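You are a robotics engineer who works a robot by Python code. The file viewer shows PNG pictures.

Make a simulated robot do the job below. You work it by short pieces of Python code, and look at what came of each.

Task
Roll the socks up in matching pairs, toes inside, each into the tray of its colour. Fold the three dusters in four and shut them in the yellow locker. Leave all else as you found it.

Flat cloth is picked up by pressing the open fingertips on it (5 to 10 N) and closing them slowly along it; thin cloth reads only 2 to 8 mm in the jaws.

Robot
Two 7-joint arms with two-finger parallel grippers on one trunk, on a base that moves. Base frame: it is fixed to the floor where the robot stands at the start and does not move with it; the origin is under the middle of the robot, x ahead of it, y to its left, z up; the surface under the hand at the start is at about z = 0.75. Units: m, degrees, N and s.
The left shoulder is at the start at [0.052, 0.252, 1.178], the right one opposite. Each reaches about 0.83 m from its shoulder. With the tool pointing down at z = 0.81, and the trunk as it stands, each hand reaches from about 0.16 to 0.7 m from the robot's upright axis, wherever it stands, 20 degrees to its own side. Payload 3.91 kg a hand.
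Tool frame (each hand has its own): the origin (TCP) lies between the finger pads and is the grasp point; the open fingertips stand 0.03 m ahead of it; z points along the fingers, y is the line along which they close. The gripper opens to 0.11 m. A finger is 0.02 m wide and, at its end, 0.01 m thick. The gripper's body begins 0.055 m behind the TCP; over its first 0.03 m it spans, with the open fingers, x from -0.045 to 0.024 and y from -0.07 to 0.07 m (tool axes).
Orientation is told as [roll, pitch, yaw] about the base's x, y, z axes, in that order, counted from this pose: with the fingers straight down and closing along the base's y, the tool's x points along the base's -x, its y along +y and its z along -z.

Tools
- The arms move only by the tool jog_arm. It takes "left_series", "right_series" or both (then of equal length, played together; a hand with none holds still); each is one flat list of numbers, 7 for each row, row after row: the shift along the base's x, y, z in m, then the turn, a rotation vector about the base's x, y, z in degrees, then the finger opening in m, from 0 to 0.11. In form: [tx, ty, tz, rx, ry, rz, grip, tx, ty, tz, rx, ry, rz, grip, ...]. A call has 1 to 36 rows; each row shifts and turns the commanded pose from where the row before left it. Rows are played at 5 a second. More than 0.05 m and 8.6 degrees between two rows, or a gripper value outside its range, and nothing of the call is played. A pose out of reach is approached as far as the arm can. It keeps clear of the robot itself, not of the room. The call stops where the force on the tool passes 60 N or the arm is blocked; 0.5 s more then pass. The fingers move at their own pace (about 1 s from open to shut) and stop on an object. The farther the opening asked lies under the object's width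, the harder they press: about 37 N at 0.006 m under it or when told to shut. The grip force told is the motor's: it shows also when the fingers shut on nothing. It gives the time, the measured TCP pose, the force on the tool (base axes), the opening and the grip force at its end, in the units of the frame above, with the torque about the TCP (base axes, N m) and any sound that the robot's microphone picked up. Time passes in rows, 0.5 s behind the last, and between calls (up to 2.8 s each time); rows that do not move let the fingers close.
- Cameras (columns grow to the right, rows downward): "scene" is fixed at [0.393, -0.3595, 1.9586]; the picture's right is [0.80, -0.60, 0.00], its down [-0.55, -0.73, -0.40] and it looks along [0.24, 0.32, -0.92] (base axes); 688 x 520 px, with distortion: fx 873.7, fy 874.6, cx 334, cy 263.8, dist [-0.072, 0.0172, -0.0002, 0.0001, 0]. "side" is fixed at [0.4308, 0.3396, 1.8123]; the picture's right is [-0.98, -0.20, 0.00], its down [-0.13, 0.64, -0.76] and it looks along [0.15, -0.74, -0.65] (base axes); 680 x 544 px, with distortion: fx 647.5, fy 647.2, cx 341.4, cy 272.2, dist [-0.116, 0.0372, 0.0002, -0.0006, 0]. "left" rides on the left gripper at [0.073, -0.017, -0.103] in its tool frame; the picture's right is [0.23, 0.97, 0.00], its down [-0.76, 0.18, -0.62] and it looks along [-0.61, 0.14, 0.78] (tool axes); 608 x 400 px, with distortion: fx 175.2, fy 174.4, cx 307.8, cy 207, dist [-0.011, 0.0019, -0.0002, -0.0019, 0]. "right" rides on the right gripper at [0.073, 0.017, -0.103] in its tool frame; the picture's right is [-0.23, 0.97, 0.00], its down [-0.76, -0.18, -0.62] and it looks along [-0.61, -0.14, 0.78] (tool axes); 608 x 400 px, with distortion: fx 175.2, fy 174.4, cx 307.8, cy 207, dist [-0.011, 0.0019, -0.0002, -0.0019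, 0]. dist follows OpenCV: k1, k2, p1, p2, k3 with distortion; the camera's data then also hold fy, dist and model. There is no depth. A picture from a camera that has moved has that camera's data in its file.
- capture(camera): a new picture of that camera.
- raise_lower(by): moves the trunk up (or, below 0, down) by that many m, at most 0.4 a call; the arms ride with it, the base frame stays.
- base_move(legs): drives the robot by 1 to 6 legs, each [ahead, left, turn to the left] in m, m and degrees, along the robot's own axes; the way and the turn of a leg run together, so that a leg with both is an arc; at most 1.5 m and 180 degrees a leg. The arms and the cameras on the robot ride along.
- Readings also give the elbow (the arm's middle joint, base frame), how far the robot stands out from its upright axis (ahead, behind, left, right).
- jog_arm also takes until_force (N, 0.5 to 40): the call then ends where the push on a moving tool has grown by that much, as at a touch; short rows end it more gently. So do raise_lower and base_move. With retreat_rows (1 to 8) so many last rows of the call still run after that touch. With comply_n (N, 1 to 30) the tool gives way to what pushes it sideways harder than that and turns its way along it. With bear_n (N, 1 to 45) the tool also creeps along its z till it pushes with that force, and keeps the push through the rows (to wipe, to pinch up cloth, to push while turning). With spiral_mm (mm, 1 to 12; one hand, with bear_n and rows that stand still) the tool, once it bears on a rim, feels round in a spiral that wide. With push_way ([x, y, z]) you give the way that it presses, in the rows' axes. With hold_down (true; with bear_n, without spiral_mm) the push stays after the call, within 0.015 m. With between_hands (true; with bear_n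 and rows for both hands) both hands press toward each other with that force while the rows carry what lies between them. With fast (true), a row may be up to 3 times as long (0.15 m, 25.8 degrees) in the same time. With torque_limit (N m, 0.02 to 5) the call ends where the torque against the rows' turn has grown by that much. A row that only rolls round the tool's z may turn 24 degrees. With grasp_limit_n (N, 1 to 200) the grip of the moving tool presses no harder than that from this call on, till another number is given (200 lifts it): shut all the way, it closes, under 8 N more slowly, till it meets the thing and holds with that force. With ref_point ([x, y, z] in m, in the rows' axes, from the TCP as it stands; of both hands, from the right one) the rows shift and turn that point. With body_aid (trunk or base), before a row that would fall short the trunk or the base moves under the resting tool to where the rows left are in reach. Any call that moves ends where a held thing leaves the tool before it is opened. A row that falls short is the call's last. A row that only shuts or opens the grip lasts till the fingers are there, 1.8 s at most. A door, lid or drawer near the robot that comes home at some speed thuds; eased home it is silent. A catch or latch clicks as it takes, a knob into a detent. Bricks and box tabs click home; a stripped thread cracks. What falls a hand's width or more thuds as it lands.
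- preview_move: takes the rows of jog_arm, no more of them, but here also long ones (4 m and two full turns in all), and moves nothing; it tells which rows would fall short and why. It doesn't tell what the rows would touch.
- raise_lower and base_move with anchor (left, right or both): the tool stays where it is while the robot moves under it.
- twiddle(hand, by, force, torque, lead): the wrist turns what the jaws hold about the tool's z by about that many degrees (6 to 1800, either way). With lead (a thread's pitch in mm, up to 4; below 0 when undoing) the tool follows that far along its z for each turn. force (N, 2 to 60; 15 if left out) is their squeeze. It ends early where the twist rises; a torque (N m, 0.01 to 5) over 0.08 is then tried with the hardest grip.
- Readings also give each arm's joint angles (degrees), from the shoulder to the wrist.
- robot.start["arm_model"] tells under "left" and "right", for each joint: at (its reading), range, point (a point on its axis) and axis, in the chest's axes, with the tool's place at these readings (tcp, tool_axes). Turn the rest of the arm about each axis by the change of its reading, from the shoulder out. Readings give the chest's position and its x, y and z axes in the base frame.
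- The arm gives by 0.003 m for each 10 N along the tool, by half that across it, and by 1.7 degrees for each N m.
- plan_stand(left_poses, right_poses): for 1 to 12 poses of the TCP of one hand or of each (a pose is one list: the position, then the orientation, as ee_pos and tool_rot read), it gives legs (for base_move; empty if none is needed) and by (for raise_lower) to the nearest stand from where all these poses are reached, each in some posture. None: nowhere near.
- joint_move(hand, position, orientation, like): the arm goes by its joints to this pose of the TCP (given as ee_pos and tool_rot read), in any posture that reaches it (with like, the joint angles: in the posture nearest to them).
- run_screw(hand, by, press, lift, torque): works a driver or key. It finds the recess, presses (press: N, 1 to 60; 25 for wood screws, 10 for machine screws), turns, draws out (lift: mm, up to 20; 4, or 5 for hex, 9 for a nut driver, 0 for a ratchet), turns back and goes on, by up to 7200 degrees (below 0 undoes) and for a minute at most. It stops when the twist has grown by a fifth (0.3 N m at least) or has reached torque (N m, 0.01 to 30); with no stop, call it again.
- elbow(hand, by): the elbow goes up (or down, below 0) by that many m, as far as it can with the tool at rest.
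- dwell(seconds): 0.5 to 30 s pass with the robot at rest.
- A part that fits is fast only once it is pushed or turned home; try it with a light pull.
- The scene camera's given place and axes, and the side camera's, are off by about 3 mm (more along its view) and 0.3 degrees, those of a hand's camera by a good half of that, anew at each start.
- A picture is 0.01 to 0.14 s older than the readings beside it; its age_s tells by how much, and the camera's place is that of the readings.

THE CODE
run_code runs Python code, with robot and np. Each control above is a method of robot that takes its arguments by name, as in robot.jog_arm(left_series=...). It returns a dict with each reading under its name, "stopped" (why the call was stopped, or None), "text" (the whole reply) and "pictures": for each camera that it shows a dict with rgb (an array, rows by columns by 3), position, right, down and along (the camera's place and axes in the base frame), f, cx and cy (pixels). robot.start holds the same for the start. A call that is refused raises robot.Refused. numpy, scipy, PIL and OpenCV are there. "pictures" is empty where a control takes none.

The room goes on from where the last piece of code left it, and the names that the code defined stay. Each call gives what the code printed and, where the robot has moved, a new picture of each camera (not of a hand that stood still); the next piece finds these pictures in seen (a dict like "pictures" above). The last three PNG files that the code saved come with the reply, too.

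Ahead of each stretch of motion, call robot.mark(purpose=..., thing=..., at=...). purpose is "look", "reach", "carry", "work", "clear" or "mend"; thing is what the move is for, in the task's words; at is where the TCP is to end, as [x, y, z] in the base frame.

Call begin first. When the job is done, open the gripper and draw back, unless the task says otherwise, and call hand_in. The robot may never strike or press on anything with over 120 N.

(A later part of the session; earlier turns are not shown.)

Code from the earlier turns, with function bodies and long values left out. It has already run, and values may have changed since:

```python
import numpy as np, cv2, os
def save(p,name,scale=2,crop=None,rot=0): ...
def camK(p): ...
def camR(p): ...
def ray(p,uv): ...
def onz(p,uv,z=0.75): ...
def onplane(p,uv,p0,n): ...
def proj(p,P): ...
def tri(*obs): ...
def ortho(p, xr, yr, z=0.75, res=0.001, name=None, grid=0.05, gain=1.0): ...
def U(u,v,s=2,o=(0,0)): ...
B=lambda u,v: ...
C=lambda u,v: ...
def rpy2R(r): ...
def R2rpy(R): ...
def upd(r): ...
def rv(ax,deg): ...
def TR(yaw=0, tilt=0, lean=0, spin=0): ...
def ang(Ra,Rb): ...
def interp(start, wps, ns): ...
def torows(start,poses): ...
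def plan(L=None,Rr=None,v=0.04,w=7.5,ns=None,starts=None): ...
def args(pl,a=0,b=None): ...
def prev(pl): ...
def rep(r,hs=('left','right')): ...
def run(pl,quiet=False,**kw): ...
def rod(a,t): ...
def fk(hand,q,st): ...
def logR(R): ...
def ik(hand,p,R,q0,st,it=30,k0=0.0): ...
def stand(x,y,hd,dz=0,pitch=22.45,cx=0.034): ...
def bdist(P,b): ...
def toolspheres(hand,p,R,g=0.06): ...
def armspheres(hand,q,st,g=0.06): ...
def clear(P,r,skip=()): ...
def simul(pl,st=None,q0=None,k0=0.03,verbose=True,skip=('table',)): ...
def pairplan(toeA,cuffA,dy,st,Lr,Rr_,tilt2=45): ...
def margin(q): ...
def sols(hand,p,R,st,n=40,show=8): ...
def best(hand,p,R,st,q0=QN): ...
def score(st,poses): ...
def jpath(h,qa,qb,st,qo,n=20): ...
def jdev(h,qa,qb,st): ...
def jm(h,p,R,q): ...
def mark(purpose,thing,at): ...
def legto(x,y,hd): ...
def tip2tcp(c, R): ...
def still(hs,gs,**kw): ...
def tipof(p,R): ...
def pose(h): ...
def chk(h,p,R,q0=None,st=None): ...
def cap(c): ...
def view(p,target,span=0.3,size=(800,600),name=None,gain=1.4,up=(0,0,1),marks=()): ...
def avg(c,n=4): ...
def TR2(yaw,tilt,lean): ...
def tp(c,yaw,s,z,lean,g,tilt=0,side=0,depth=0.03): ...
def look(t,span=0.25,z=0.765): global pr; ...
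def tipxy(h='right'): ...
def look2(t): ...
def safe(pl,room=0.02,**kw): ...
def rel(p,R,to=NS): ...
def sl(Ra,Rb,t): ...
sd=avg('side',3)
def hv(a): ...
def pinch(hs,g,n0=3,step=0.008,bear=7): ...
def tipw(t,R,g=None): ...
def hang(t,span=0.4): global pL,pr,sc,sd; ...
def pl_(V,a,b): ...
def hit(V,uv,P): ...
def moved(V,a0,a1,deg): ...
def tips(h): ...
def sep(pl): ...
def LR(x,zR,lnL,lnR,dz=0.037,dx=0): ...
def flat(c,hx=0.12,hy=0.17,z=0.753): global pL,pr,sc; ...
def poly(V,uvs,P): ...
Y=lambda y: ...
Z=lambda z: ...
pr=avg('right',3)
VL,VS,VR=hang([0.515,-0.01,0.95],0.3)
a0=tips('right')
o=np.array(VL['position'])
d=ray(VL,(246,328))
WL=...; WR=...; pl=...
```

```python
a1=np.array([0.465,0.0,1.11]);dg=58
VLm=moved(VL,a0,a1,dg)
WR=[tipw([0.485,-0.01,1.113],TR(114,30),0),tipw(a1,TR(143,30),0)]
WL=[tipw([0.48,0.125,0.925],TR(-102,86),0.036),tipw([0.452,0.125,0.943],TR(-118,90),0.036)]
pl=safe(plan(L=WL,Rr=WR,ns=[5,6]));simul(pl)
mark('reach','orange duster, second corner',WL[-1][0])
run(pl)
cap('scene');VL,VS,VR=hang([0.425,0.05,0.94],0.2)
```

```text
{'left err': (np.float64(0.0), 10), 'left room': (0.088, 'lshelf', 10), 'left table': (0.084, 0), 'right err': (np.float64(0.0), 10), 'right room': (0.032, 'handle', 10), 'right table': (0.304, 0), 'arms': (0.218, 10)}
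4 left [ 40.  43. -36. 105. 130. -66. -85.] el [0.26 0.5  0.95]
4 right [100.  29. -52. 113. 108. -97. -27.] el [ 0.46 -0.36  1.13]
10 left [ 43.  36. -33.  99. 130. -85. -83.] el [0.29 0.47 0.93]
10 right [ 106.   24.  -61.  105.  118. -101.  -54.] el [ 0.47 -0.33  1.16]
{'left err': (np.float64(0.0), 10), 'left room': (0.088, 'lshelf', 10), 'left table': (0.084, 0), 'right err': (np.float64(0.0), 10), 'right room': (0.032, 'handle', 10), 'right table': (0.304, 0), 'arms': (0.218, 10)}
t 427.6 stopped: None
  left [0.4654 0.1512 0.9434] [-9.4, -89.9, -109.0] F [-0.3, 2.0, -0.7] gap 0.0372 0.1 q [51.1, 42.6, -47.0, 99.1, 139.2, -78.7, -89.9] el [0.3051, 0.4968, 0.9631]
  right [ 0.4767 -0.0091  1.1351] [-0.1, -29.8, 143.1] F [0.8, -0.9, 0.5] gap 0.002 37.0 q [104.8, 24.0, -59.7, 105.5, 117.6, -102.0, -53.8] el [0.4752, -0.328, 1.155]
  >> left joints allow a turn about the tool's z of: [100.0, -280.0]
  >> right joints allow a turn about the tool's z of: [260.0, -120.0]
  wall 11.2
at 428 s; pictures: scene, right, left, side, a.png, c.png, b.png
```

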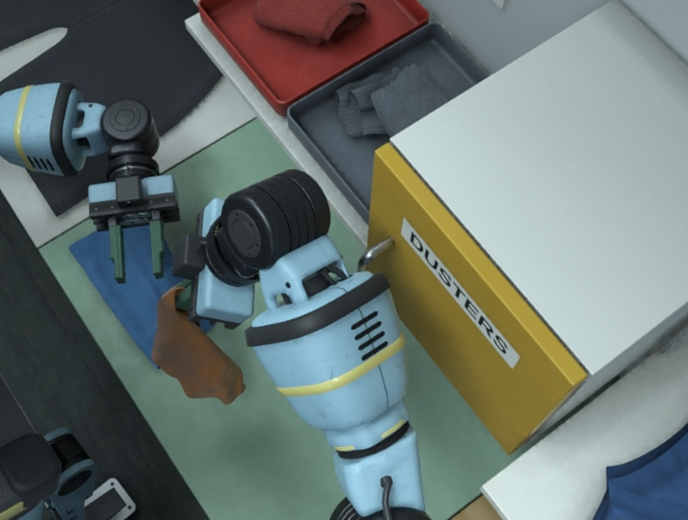

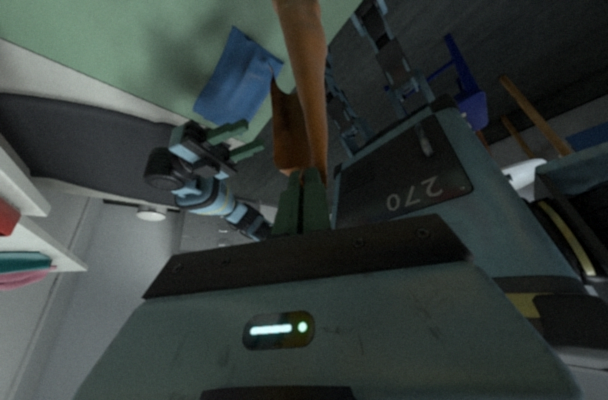

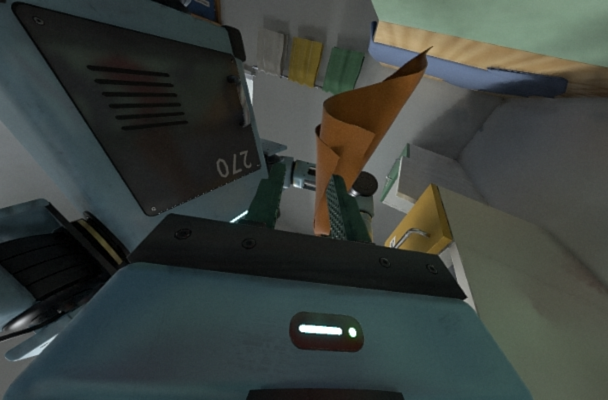

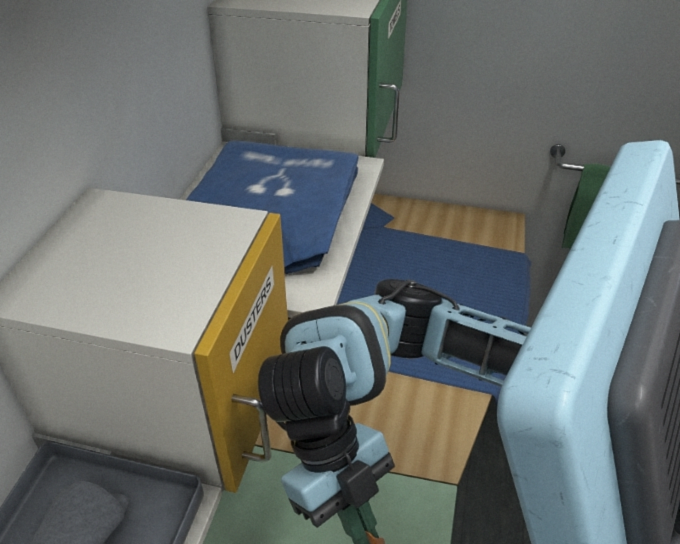

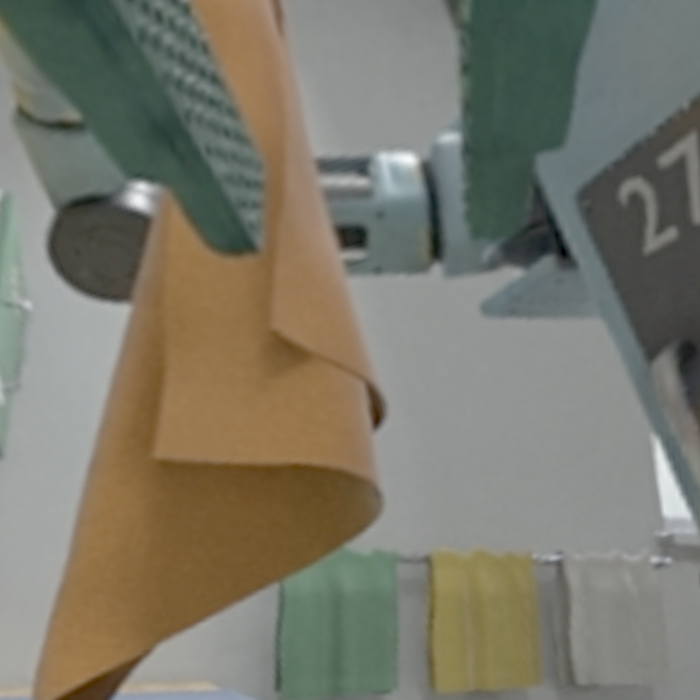

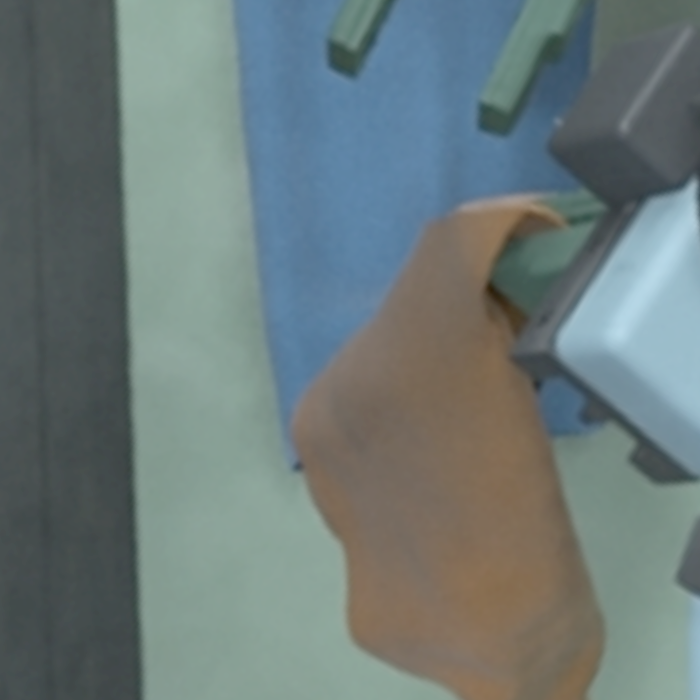

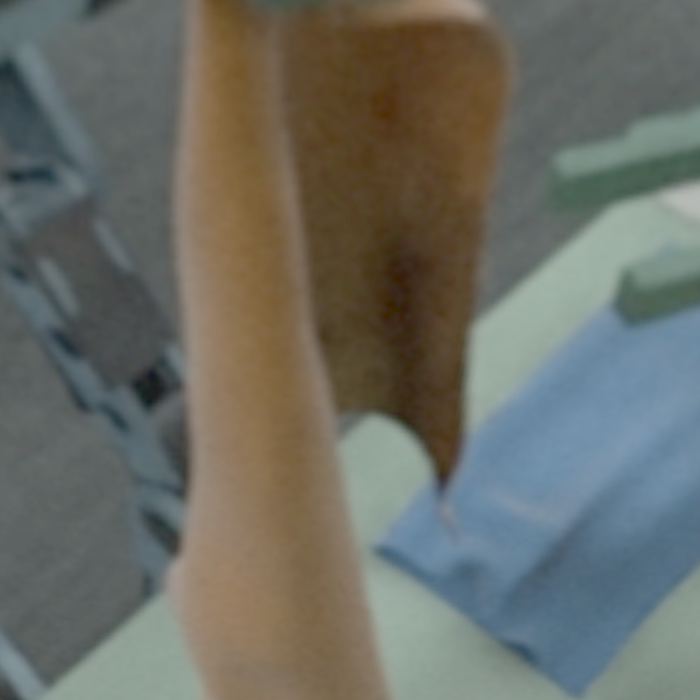

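```python
VL,VS,VR=hang([0.44,0.02,0.93],0.18)
```

```text
at 429 s; pictures: a.png, c.png, b.png
```

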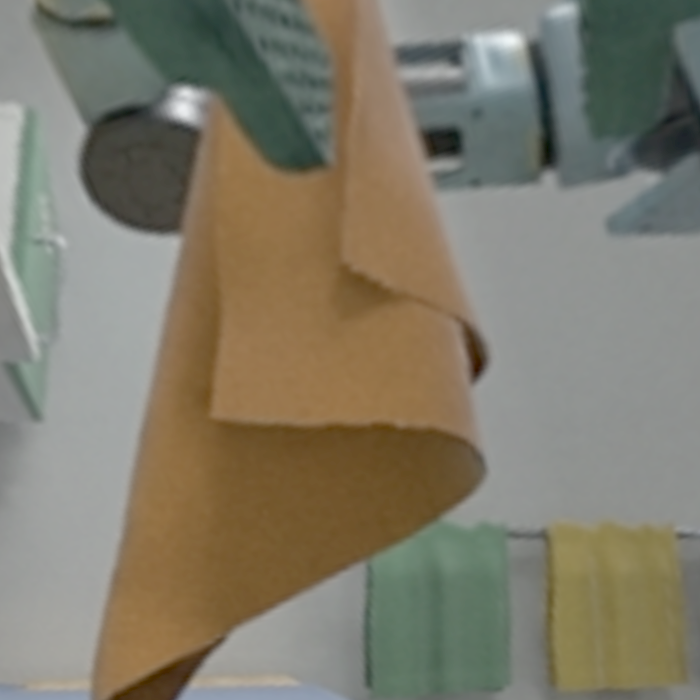

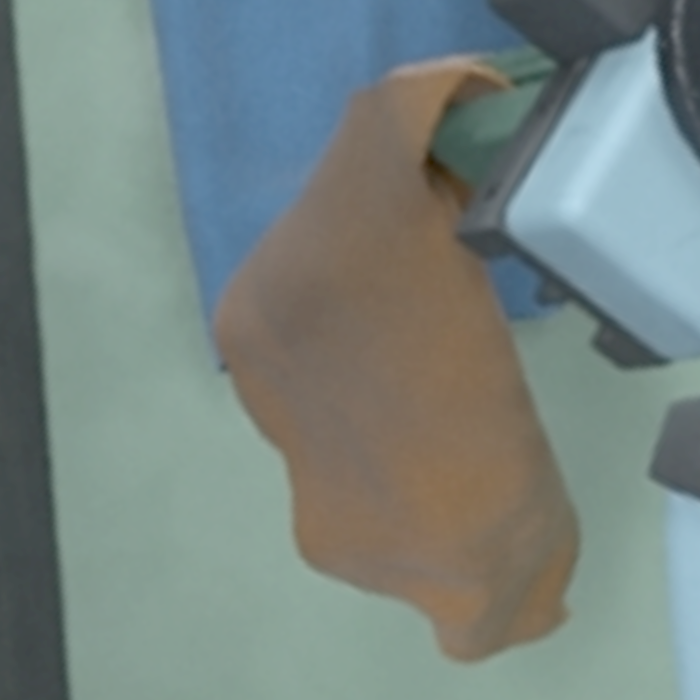

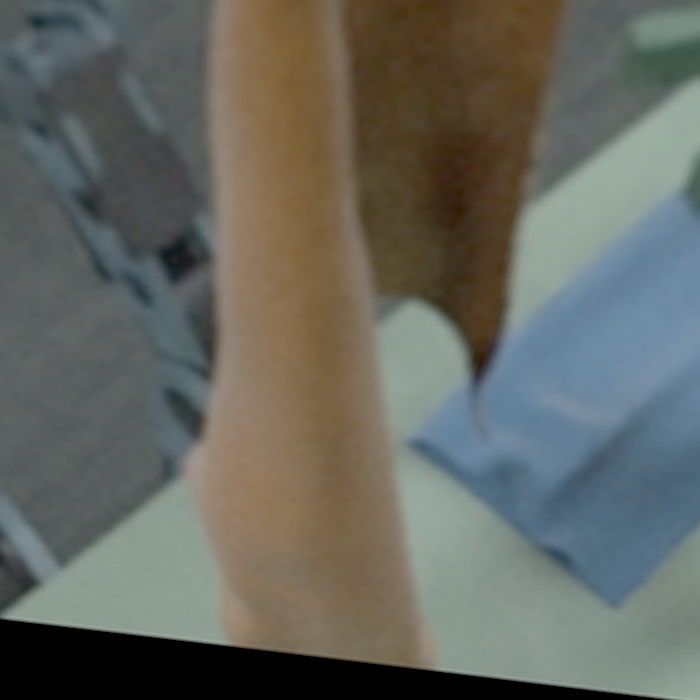

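```python
print('near corner',tri((VL,(343,262)),(VLm,(246,328))))
print('2nd corner',tri((VL,(212,416)),(VR,(487,432))),tri((VL,(212,416)),(VLm,(268,432))))
print('outer fold',tri((VL,(490,360)),(VS,(218,320))),tri((VL,(490,360)),(VLm,(385,375))))
print('inner fold',tri((VL,(487,465)),(VR,(410,298))),tri((VL,(487,465)),(VLm,(388,480))))
print('inner pt',tri((VL,(370,424)),(VLm,(248,412))))
o=np.array(VL['position']);d=ray(VL,(343,262));apex=pose('right')[0]
for s in (0.20,0.22,0.24,0.26): X=o+s*d;print(s,X.round(3),np.linalg.norm(X-apex).round(3),proj(VS,X).round(),proj(VR,X).round())
print(o,apex)
```

```text
near corner (array([0.4495, 0.054 , 0.9439]), [0.0023, 0.0023])
2nd corner (array([0.4754, 0.0376, 0.9087]), [0.0013, 0.0013]) (array([0.4762, 0.036 , 0.9098]), [0.0013, 0.0013])
outer fold (array([0.4073, 0.0338, 0.9261]), [0.0, 0.0]) (array([0.4025, 0.0178, 0.9237]), [0.0065, 0.0065])
inner fold (array([0.4218, 0.0615, 0.8953]), [0.0013, 0.0013]) (array([0.4036, 0.0167, 0.8917]), [0.0103, 0.0103])
inner pt (array([0.4434, 0.0531, 0.9077]), [0.0025, 0.0025])
0.2 [0.454 0.067 0.937] 0.214 [380. 166.] [517. 264.]
0.22 [0.449 0.049 0.943] 0.202 [371. 223.] [458. 278.]
0.24 [0.445 0.031 0.95 ] 0.192 [363. 282.] [394. 293.]
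0.26 [0.44  0.012 0.956] 0.184 [354. 342.] [326. 309.]
[0.4995 0.2505 0.8712] [ 0.4767 -0.0091  1.1351]
at 429 s; pictures: none, as the robot has not moved
```

```python
WR=[tipw([0.48,-0.015,1.115],TR(122,35,0,62),0),tipw([0.495,-0.03,1.12],TR(98,43,0,132),0)]
WL=[tipw([0.468,0.125,0.935],TR(-110,89),0.036),tipw([0.485,0.115,0.925],TR(-102,88),0.036)]
pl=safe(plan(L=WL,Rr=WR,ns=[6,6]));simul(pl)
run(pl)
for i in range(6): cap('scene')
VL,VS,VR=hang([0.49,0.0,0.93],0.25)
```

```text
{'left err': (np.float64(0.0), 12), 'left room': (0.089, 'lshelf', 0), 'left table': (0.087, 12), 'right err': (np.float64(0.0), 12), 'right room': (0.004, 'handle', 5), 'right table': (0.286, 12), 'arms': (0.222, 0)}
5 left [ 42.  40. -35. 101. 131. -76. -85.] el [0.28 0.49 0.94]
5 right [ 100.   32.  -54.  111.  115.  -95. -100.] el [ 0.45 -0.37  1.14]
12 left [ 36.  35. -28. 103. 123. -72. -81.] el [0.26 0.47 0.92]
12 right [  90.   39.  -43.  120.  106.  -86. -151.] el [ 0.42 -0.41  1.1 ]
{'left err': (np.float64(0.0), 12), 'left room': (0.089, 'lshelf', 0), 'left table': (0.087, 12), 'right err': (np.float64(0.0), 12), 'right room': (0.004, 'handle', 5), 'right table': (0.286, 12), 'arms': (0.222, 0)}
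Traceback (most recent call last):
  File "code161", line 3, in <module>
    pl=safe(plan(L=WL,Rr=WR,ns=[6,6]));simul(pl)
  File "code83", line 8, in safe
    if not ok: simul(pl,**kw);raise RuntimeError('plan not safe')
                              ^^^^^^^^^^^^^^^^^^^^^^^^^^^^^^^^^^^
RuntimeError: plan not safe
at 429 s; pictures: none, as the robot has not moved
```

```python
WR=[tipw([0.455,0.0,1.125],TR(118,35,0,62),0),tipw([0.485,-0.015,1.125],TR(98,43,0,132),0)]
WL=[tipw([0.465,0.135,0.935],TR(-110,89),0.036),tipw([0.48,0.125,0.93],TR(-102,88),0.036)]
pl=safe(plan(L=WL,Rr=WR,ns=[6,6]),room=0.025)
run(pl)
for i in range(6): cap('scene')
VL,VS,VR=hang([0.485,0.01,0.94],0.25)
```

```text
{'left err': (np.float64(0.0), 12), 'left room': (0.089, 'lshelf', 0), 'left table': (0.092, 9), 'right err': (np.float64(0.0), 12), 'right room': (0.034, 'handle', 0), 'right table': (0.289, 12), 'arms': (0.224, 0)}
t 431.9 stopped: None
  left [0.487  0.1537 0.931 ] [6.1, -87.9, -108.0] F [-1.3, 0.8, -0.7] gap 0.0372 0.0 q [45.0, 46.9, -43.6, 104.2, 137.4, -62.4, -90.7] el [0.275, 0.517, 0.965]
  right [ 0.4885 -0.0358  1.1471] [-34.8, 27.1, -138.4] F [1.6, -0.7, 1.1] gap 0.002 37.1 q [86.4, 32.0, -36.9, 121.6, 102.4, -92.1, -145.9] el [0.434, -0.377, 1.0749]
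  >> left joints allow a turn about the tool's z of: [100.0, -280.0]
  >> right joints allow a turn about the tool's z of: [330.0, -30.0]
  wall 11.0
at 432 s; pictures: scene, right, left, side, a.png, c.png, b.png
```

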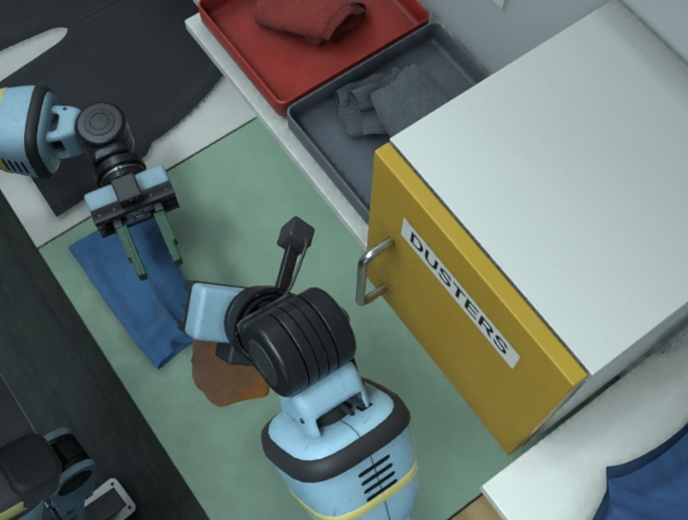

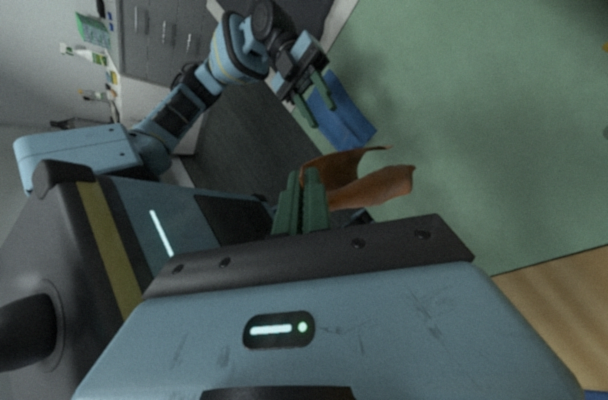

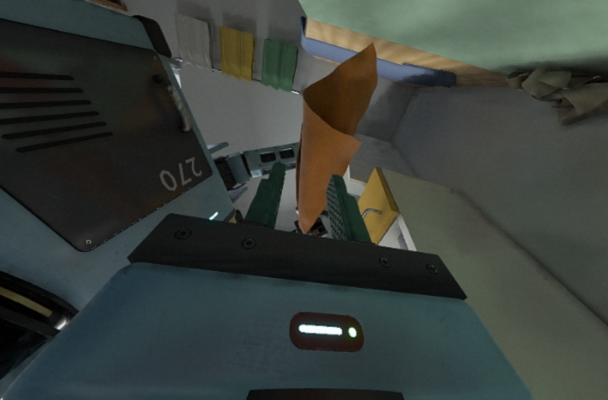

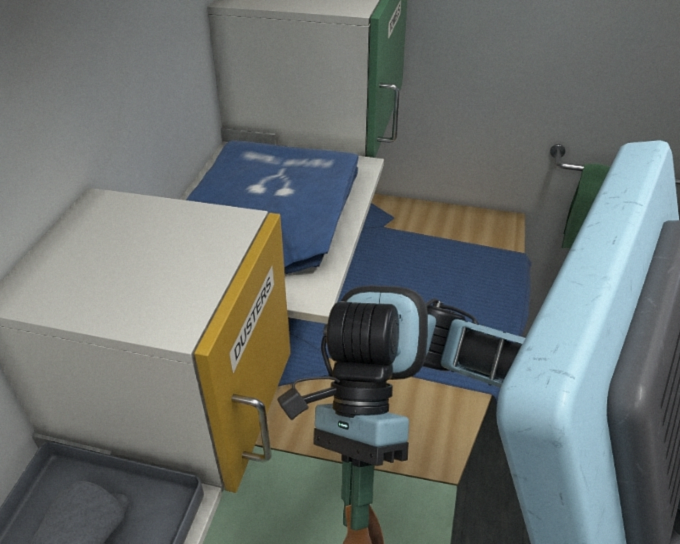

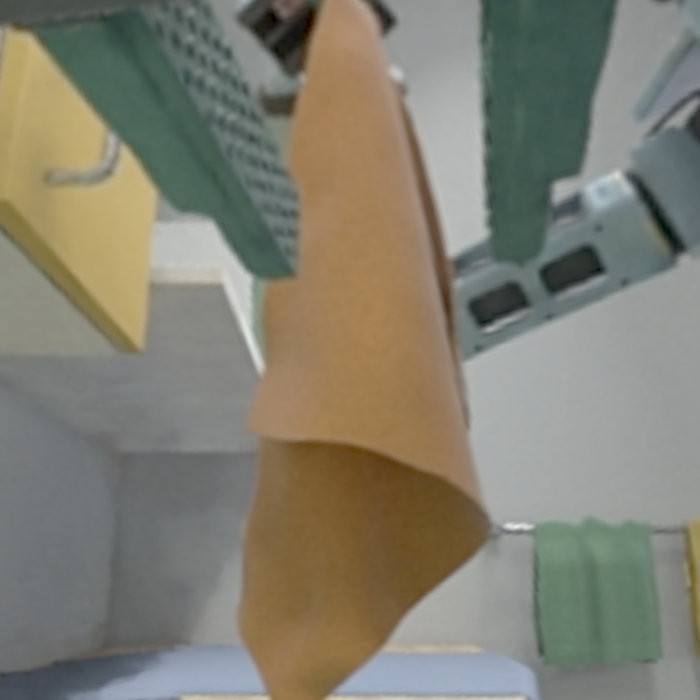

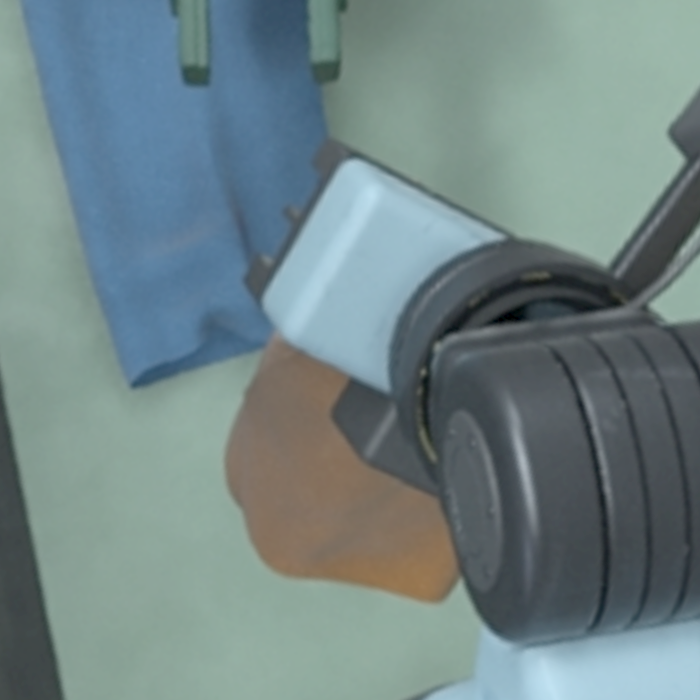

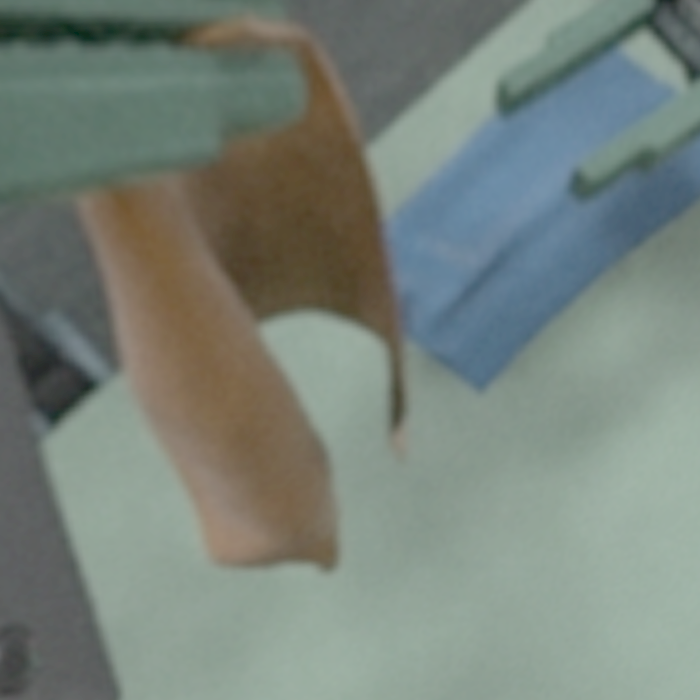

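```python
VL,VS,VR=hang([0.485,0.01,0.92],0.2)
```

```text
at 434 s; pictures: a.png, c.png, b.png
```

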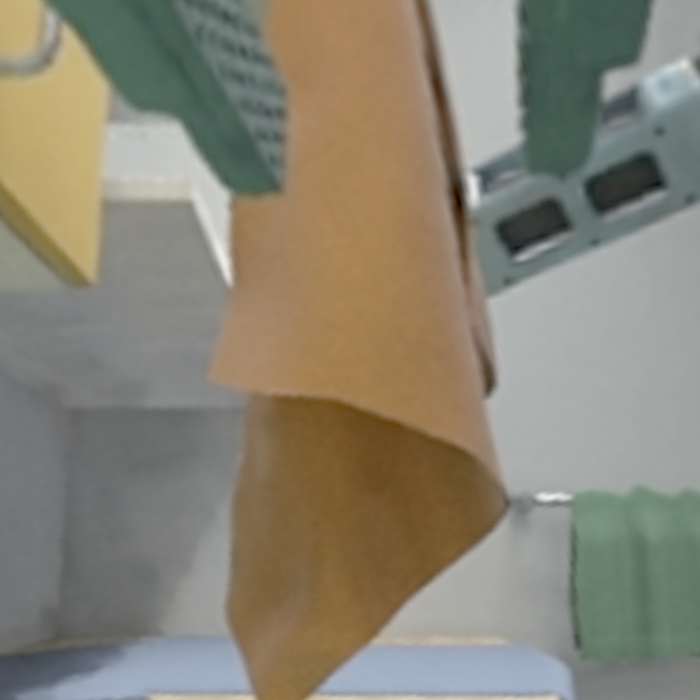

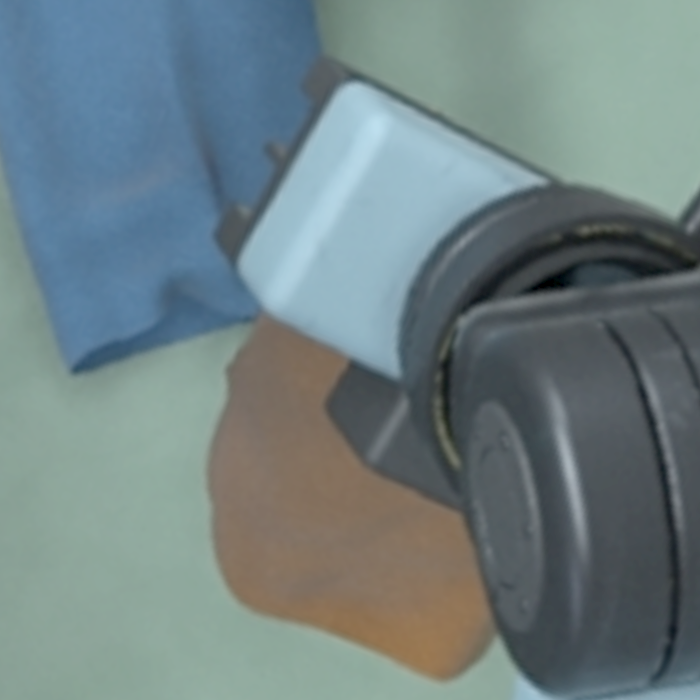

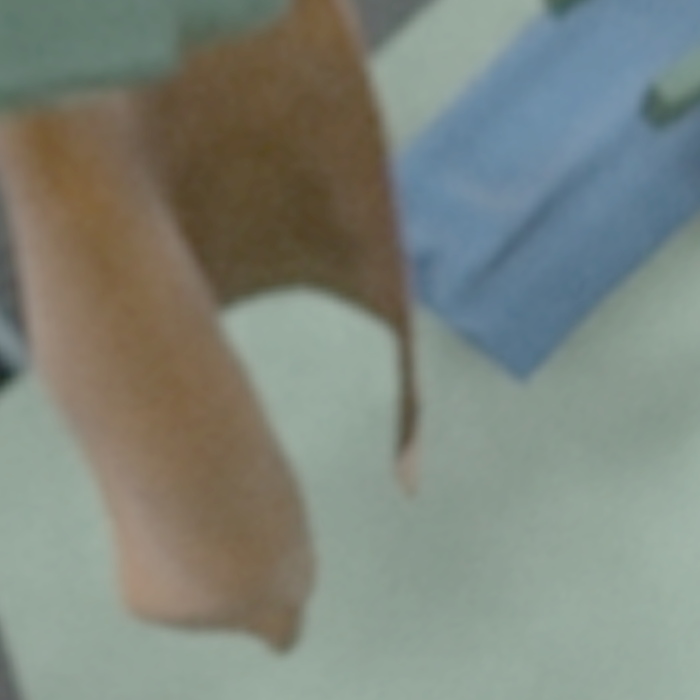

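```python
print('corner',tri((VL,(208,380)),(VR,(411,495))))
print('edge',tri((VL,(400,418)),(VR,(392,335))),tri((VL,(350,402)),(VR,(397,380))),tri((VL,(440,440)),(VR,(392,335))))
print('fold',tri((VL,(508,505)),(VR,(295,288))))
print('bottom',tri((VL,(272,720)),(VR,(285,652))))
print(pr['position'],tips('right'))
```

```text
corner (array([ 0.5264, -0.0082,  0.9146]), [0.0011, 0.0011])
edge (array([0.479 , 0.0295, 0.8958]), [0.0066, 0.0066]) (array([0.4913, 0.0177, 0.9024]), [0.0062, 0.0062]) (array([0.4732, 0.0328, 0.8885]), [0.0108, 0.0108])
fold (array([0.4455, 0.0248, 0.8751]), [0.0012, 0.0012])
bottom (array([ 0.5143, -0.061 ,  0.8088]), [0.0053, 0.0053])
[ 0.5597 -0.0701  1.2469] [ 0.48552452 -0.01554599  1.12517007]
at 434 s; pictures: none, as the robot has not moved
```

```python
a0=tips('right');cb0=np.array([0.5264,-0.0082,0.9146])
for a1,dg,hl in(([0.40,0.02,1.125],30,-160),([0.40,0.04,1.125],30,-155),([0.39,0.06,1.125],32,-155)):
    a1=np.array(a1);cb=rv([0,0,1],dg)@(cb0-a0)+a1
    RG=TR(hl,88)
    WR=[tipw((a0+a1)/2,TR(98+dg/2,43,0,130),0),tipw(a1,TR(98+dg,43,0,128),0),(None,None,0)]
    WL=[tipw([0.49,0.135,0.93],TR((hl-102)/2,88),0.04),tipw(cb+[0,0,0.015]-0.06*RG[:,2],RG,0.04),tipw(cb+[0,0,0.015]+0.025*RG[:,2],RG,0.04)]
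    pl=plan(L=WL,Rr=WR,w=8.3);print(cb.round(3),pl['ns']);simul(pl)
```

```text
[0.432 0.047 0.914] [4, 4, 3]
3 left [  60.   31.  -47.   79.  134. -100.  -90.] el [0.36 0.44 0.96]
3 right [  88.   29.  -40.  122.  110.  -93. -151.] el [ 0.45 -0.36  1.08]
7 left [  85.   10.  -83.   51.  148. -114. -108.] el [0.46 0.32 1.03]
7 right [  90.   23.  -43.  121.  115.  -96. -156.] el [ 0.46 -0.33  1.08]
10 left [  76.   16.  -77.   75.  142. -103.  -98.] el [0.43 0.35 0.99]
10 right [  90.   23.  -43.  121.  115.  -96. -156.] el [ 0.46 -0.33  1.08]
{'left err': (np.float64(0.019), 7), 'left room': (0.014, 'shelf', 7), 'left table': (0.09, 10), 'right err': (np.float64(0.0), 10), 'right room': (0.054, 'rshelf', 4), 'right table': (0.265, 0), 'arms': (0.181, 10)}
[0.432 0.067 0.914] [4, 4, 3]
3 left [ 59.  32. -46.  81. 134. -97. -90.] el [0.35 0.45 0.96]
3 right [  89.   27.  -41.  121.  109.  -92. -151.] el [ 0.45 -0.35  1.08]
7 left [  78.   17.  -70.   59.  141. -114. -101.] el [0.44 0.36 1.  ]
7 right [  91.   20.  -45.  120.  113.  -94. -155.] el [ 0.47 -0.31  1.08]
10 left [  70.   21.  -68.   80.  138. -102.  -93.] el [0.41 0.38 0.97]
10 right [  91.   20.  -45.  120.  113.  -94. -155.] el [ 0.47 -0.31  1.08]
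{'left err': (np.float64(0.007), 7), 'left room': (0.022, 'shelf', 7), 'left table': (0.09, 10), 'right err': (np.float64(0.0), 10), 'right room': (0.049, 'rshelf', 7), 'right table': (0.265, 0), 'arms': (0.182, 10)}
[0.421 0.088 0.914] [4, 4, 3]
3 left [ 59.  32. -46.  81. 134. -97. -90.] el [0.35 0.45 0.96]
3 right [  90.   26.  -42.  121.  108.  -92. -150.] el [ 0.45 -0.34  1.08]
7 left [  76.   21.  -68.   65.  140. -114. -100.] el [0.43 0.38 1.  ]
7 right [  92.   17.  -47.  119.  112.  -93. -154.] el [ 0.47 -0.29  1.09]
10 left [  68.   24.  -67.   85.  138. -102.  -93.] el [0.39 0.4  0.97]
10 right [  92.   17.  -47.  119.  112.  -93. -154.] el [ 0.47 -0.29  1.09]
{'left err': (np.float64(0.005), 7), 'left room': (0.027, 'shelf', 7), 'left table': (0.09, 10), 'right err': (np.float64(0.0), 10), 'right room': (0.048, 'rshelf', 6), 'right table': (0.265, 0), 'arms': (0.182, 10)}
at 434 s; pictures: none, as the robot has not moved
```

```python
a1=np.array([0.41,0.04,1.12]);dg=50;hl=-142
cb=rv([0,0,1],dg)@(cb0-a0)+a1;RG=TR(hl,88)
WR=[tipw([0.44,0.005,1.123],TR(98+dg/2,43,0,130),0),tipw(a1,TR(98+dg,43,0,128),0)]
WL=[tipw([0.485,0.135,0.93],TR((hl-102)/2,88),0.04),tipw(cb+[0,0,0.015]-0.055*RG[:,2],RG,0.04)]
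pl=safe(plan(L=WL,Rr=WR,ns=[5,6]));print(cb.round(3),pl['ns']);simul(pl)
VLm=moved(VL,a0,a1,dg)
mark('reach','orange duster, second corner',WL[-1][0])
run(pl)
for i in range(8): cap('scene')
VL,VS,VR=hang(cb+[-0.01,0,0.01],0.18)
```

```text
{'left err': (np.float64(0.0), 10), 'left room': (0.043, 'shelf', 10), 'left table': (0.088, 10), 'right err': (np.float64(0.001), 10), 'right room': (0.034, 'handle', 10), 'right table': (0.255, 10), 'arms': (0.21, 10)}
[0.431 0.076 0.909] [5, 6]
4 left [ 53.  35. -42.  88. 133. -91. -88.] el [0.33 0.46 0.95]
4 right [  89.   25.  -41.  117.  113.  -97. -160.] el [ 0.45 -0.34  1.08]
10 left [  63.   23.  -49.   74.  132. -108.  -90.] el [0.38 0.4  0.95]
10 right [  88.   10.  -43.  107.  116. -110. -171.] el [ 0.47 -0.25  1.07]
{'left err': (np.float64(0.0), 10), 'left room': (0.043, 'shelf', 10), 'left table': (0.088, 10), 'right err': (np.float64(0.001), 10), 'right room': (0.034, 'handle', 10), 'right table': (0.255, 10), 'arms': (0.21, 10)}
t 436.9 stopped: None
  left [0.4978 0.1294 0.9268] [-13.7, -88.0, -128.2] F [0.3, 3.8, -0.8] gap 0.0403 0.0 q [66.3, 26.0, -55.9, 74.3, 136.1, -105.0, -93.1] el [0.389, 0.412, 0.969]
  right [0.427  0.0289 1.1426] [-36.1, 24.6, -92.6] F [1.0, -1.3, 0.5] gap 0.002 36.8 q [90.9, 12.0, -45.6, 107.7, 117.7, -106.9, -172.1] el [0.4761, -0.2639, 1.0789]
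  >> left joints allow a turn about the tool's z of: [80.0, -280.0]
  >> right joints allow a turn about the tool's z of: [360.0, 0.0]
  wall 8.7
at 437 s; pictures: scene, right, left, side, a.png, c.png, b.png
```

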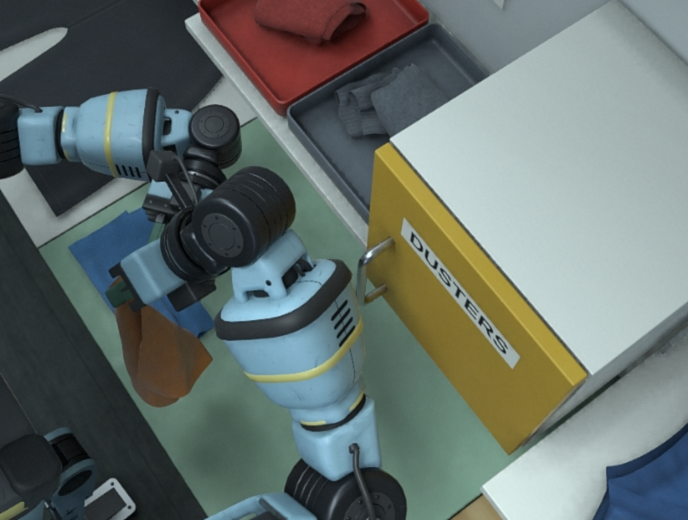

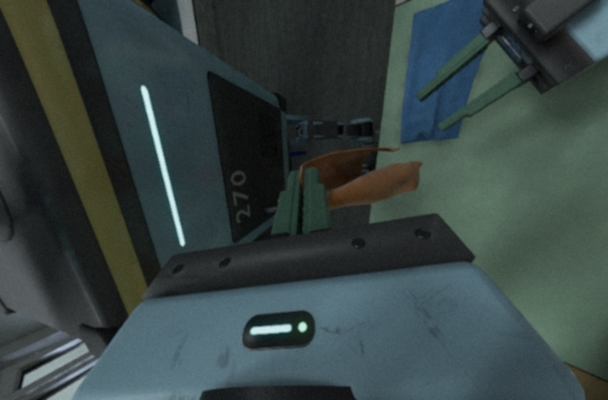

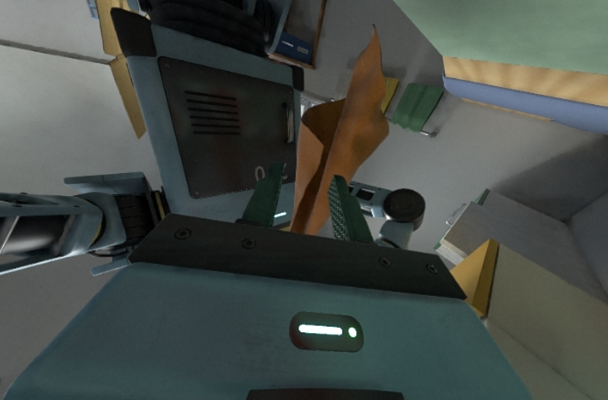

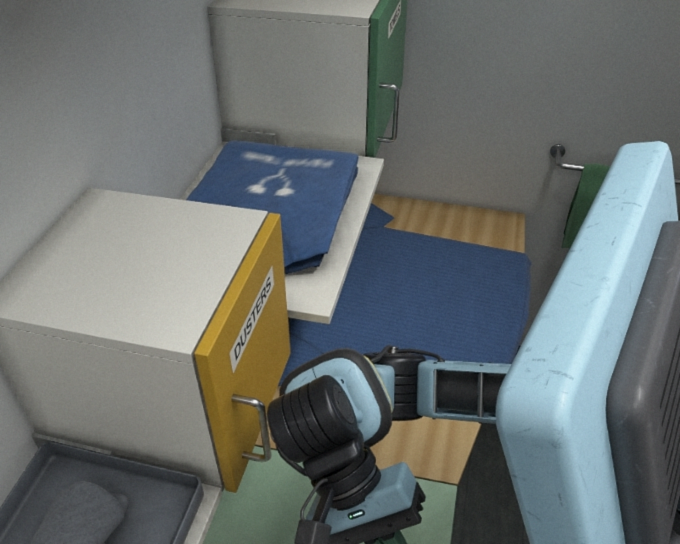

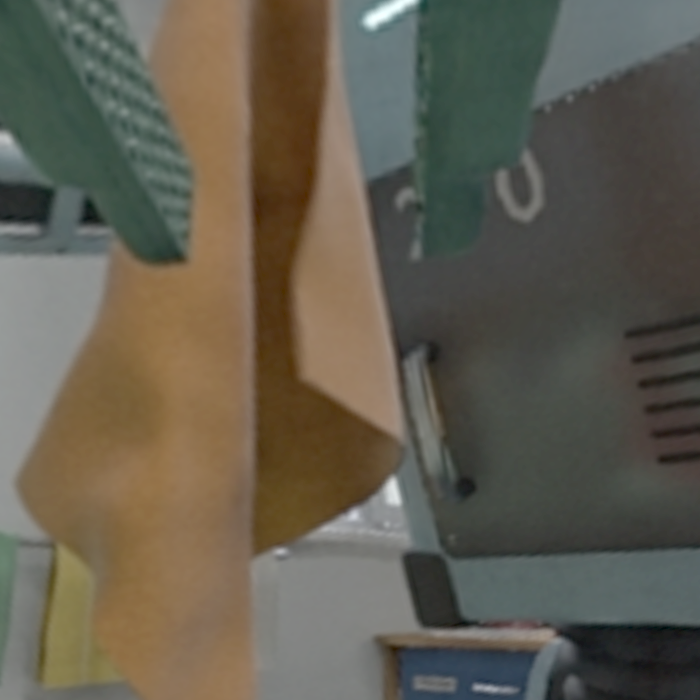

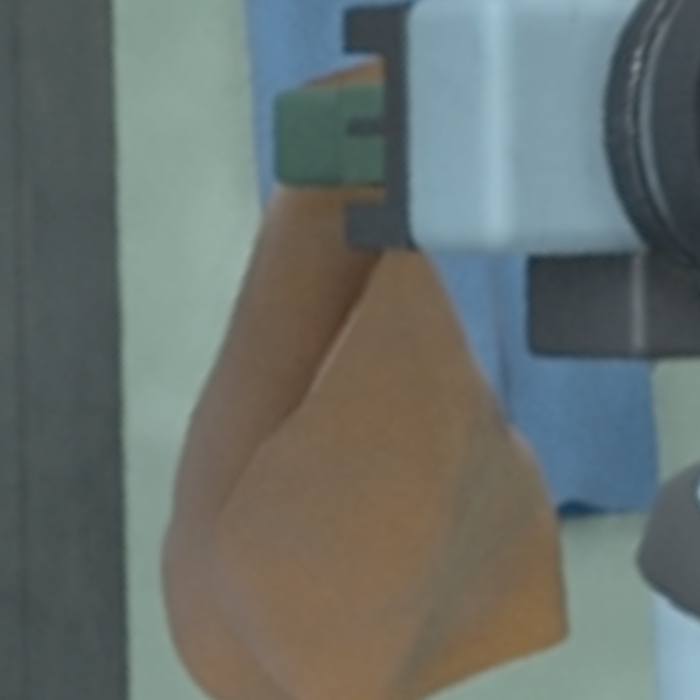

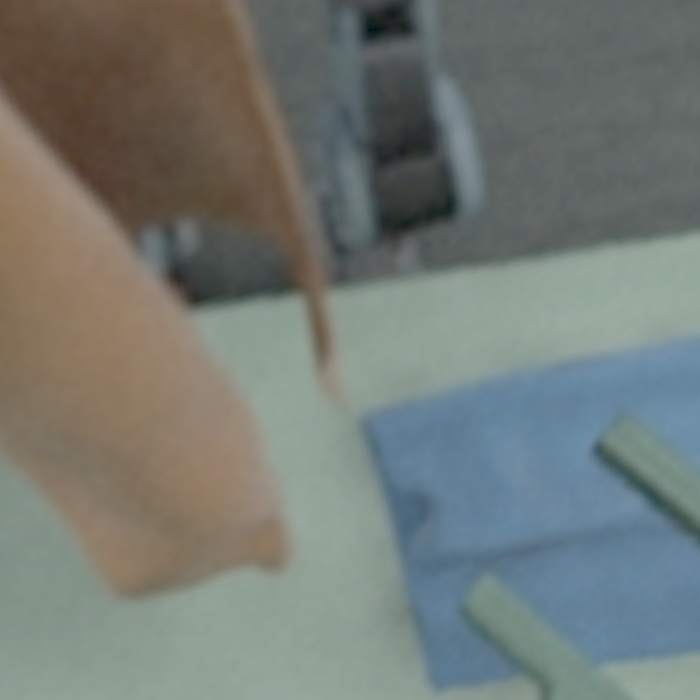

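```python
VL,VS,VR=hang(cb+[-0.01,0,0.01],0.14)
```

```text
at 440 s; pictures: a.png, c.png, b.png
```

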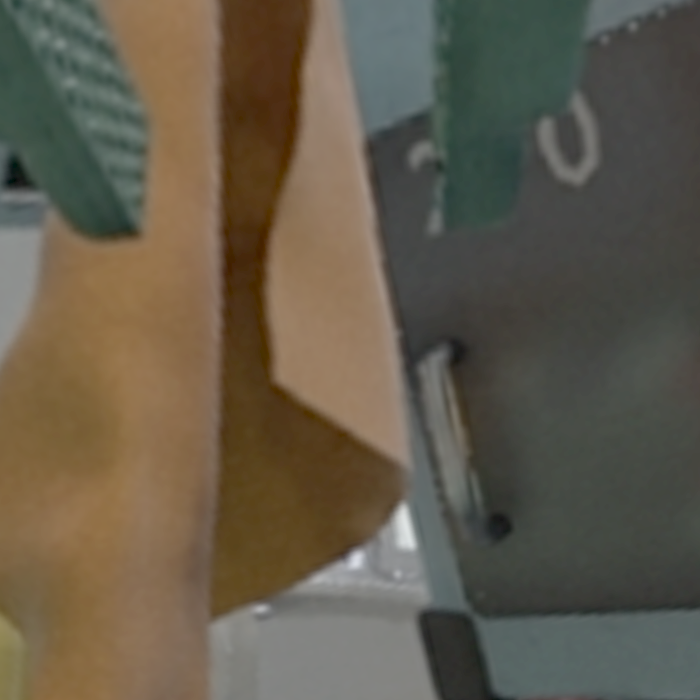

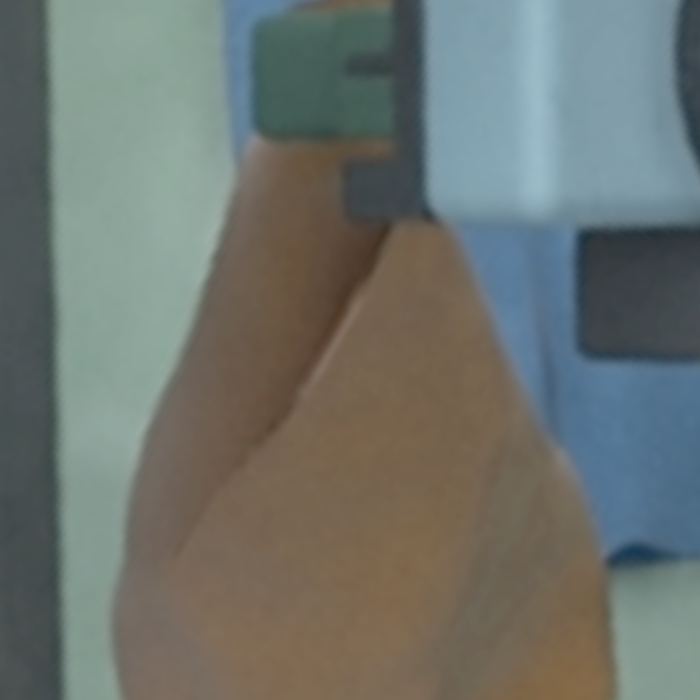

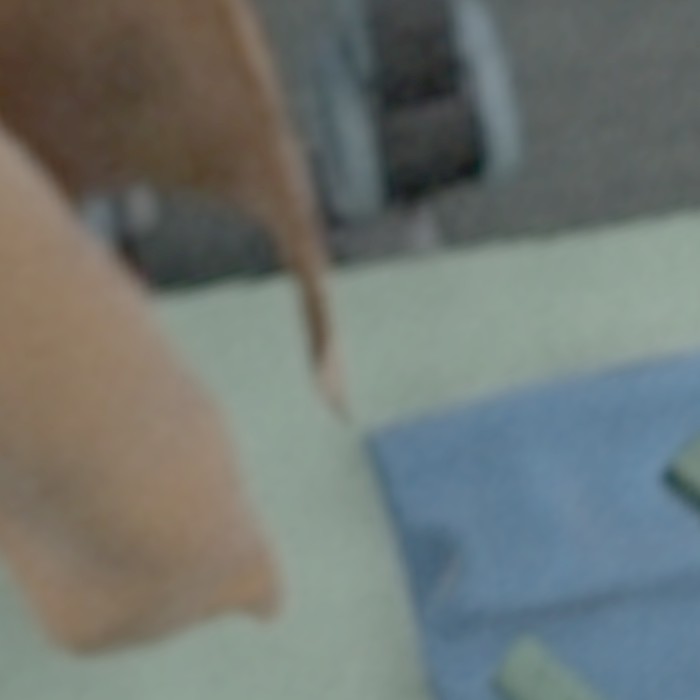

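```python
cb,e=tri((VL,(274,381)),(VR,(346,422)));print(cb,e)
print('edge',tri((VL,(405,468)),(VR,(255,215))),tri((VL,(340,425)),(VR,(300,290))))
print('sheet',tri((VL,(217,400)),(VR,(215,400))),tri((VL,(215,560)),(VR,(245,490))))
p,R=pose('left');print((cb-p)@R)
print(tri((VL,(274,381)),(VLm,(208,380))))
```

```text
[0.4346 0.0715 0.9113] [0.0019, 0.0019]
edge (array([0.3837, 0.0614, 0.9028]), [0.0009, 0.0009]) (array([0.4061, 0.0655, 0.9091]), [0.004, 0.004])
sheet (array([0.4262, 0.0461, 0.9134]), [0.0022, 0.0022]) (array([0.4354, 0.051 , 0.8784]), [0.0024, 0.0024])
[0.0125386  0.00668278 0.08593616]
(array([0.438 , 0.0725, 0.9105]), [0.0004, 0.0004])
at 440 s; pictures: none, as the robot has not moved
```

```python
cb=np.array([0.436,0.072,0.911]);RG=TR(-151,86)
g1=cb+[0,0,0.014]+0.026*RG[:,2]-0.003*hv(-61)
WL=[tipw(g1-0.04*RG[:,2]+0.002*hv(-61),TR(-148,87),0.026),tipw(g1,RG,0.026)]
pl=safe(plan(L=WL,ns=[3,3]));simul(pl)
mark('reach','orange duster, second corner',WL[-1][0])
run(pl)
VL,VS,VR=hang(cb+[-0.01,0,0.01],0.12)
```

```text
{'left err': (np.float64(0.0), 5), 'left room': (0.043, 'shelf', 0), 'left table': (0.089, 0), 'arms': (0.174, 5)}
2 left [  66.   22.  -58.   77.  134. -105.  -92.] el [0.39 0.39 0.96]
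5 left [  64.   21.  -59.   83.  132. -102.  -89.] el [0.39 0.39 0.95]
{'left err': (np.float64(0.0), 5), 'left room': (0.043, 'shelf', 0), 'left table': (0.089, 0), 'arms': (0.174, 5)}
t 441.3 stopped: None
  left [0.4376 0.0766 0.9254] [3.6, -86.0, -154.6] F [0.8, 4.5, -0.8] gap 0.0263 0.2 q [64.6, 21.9, -60.5, 83.5, 132.4, -101.5, -90.2] el [0.3871, 0.3881, 0.9549]
  >> left joints allow a turn about the tool's z of: [90.0, -280.0]
  wall 4.3
at 442 s; pictures: scene, left, side, a.png, c.png, b.png
```

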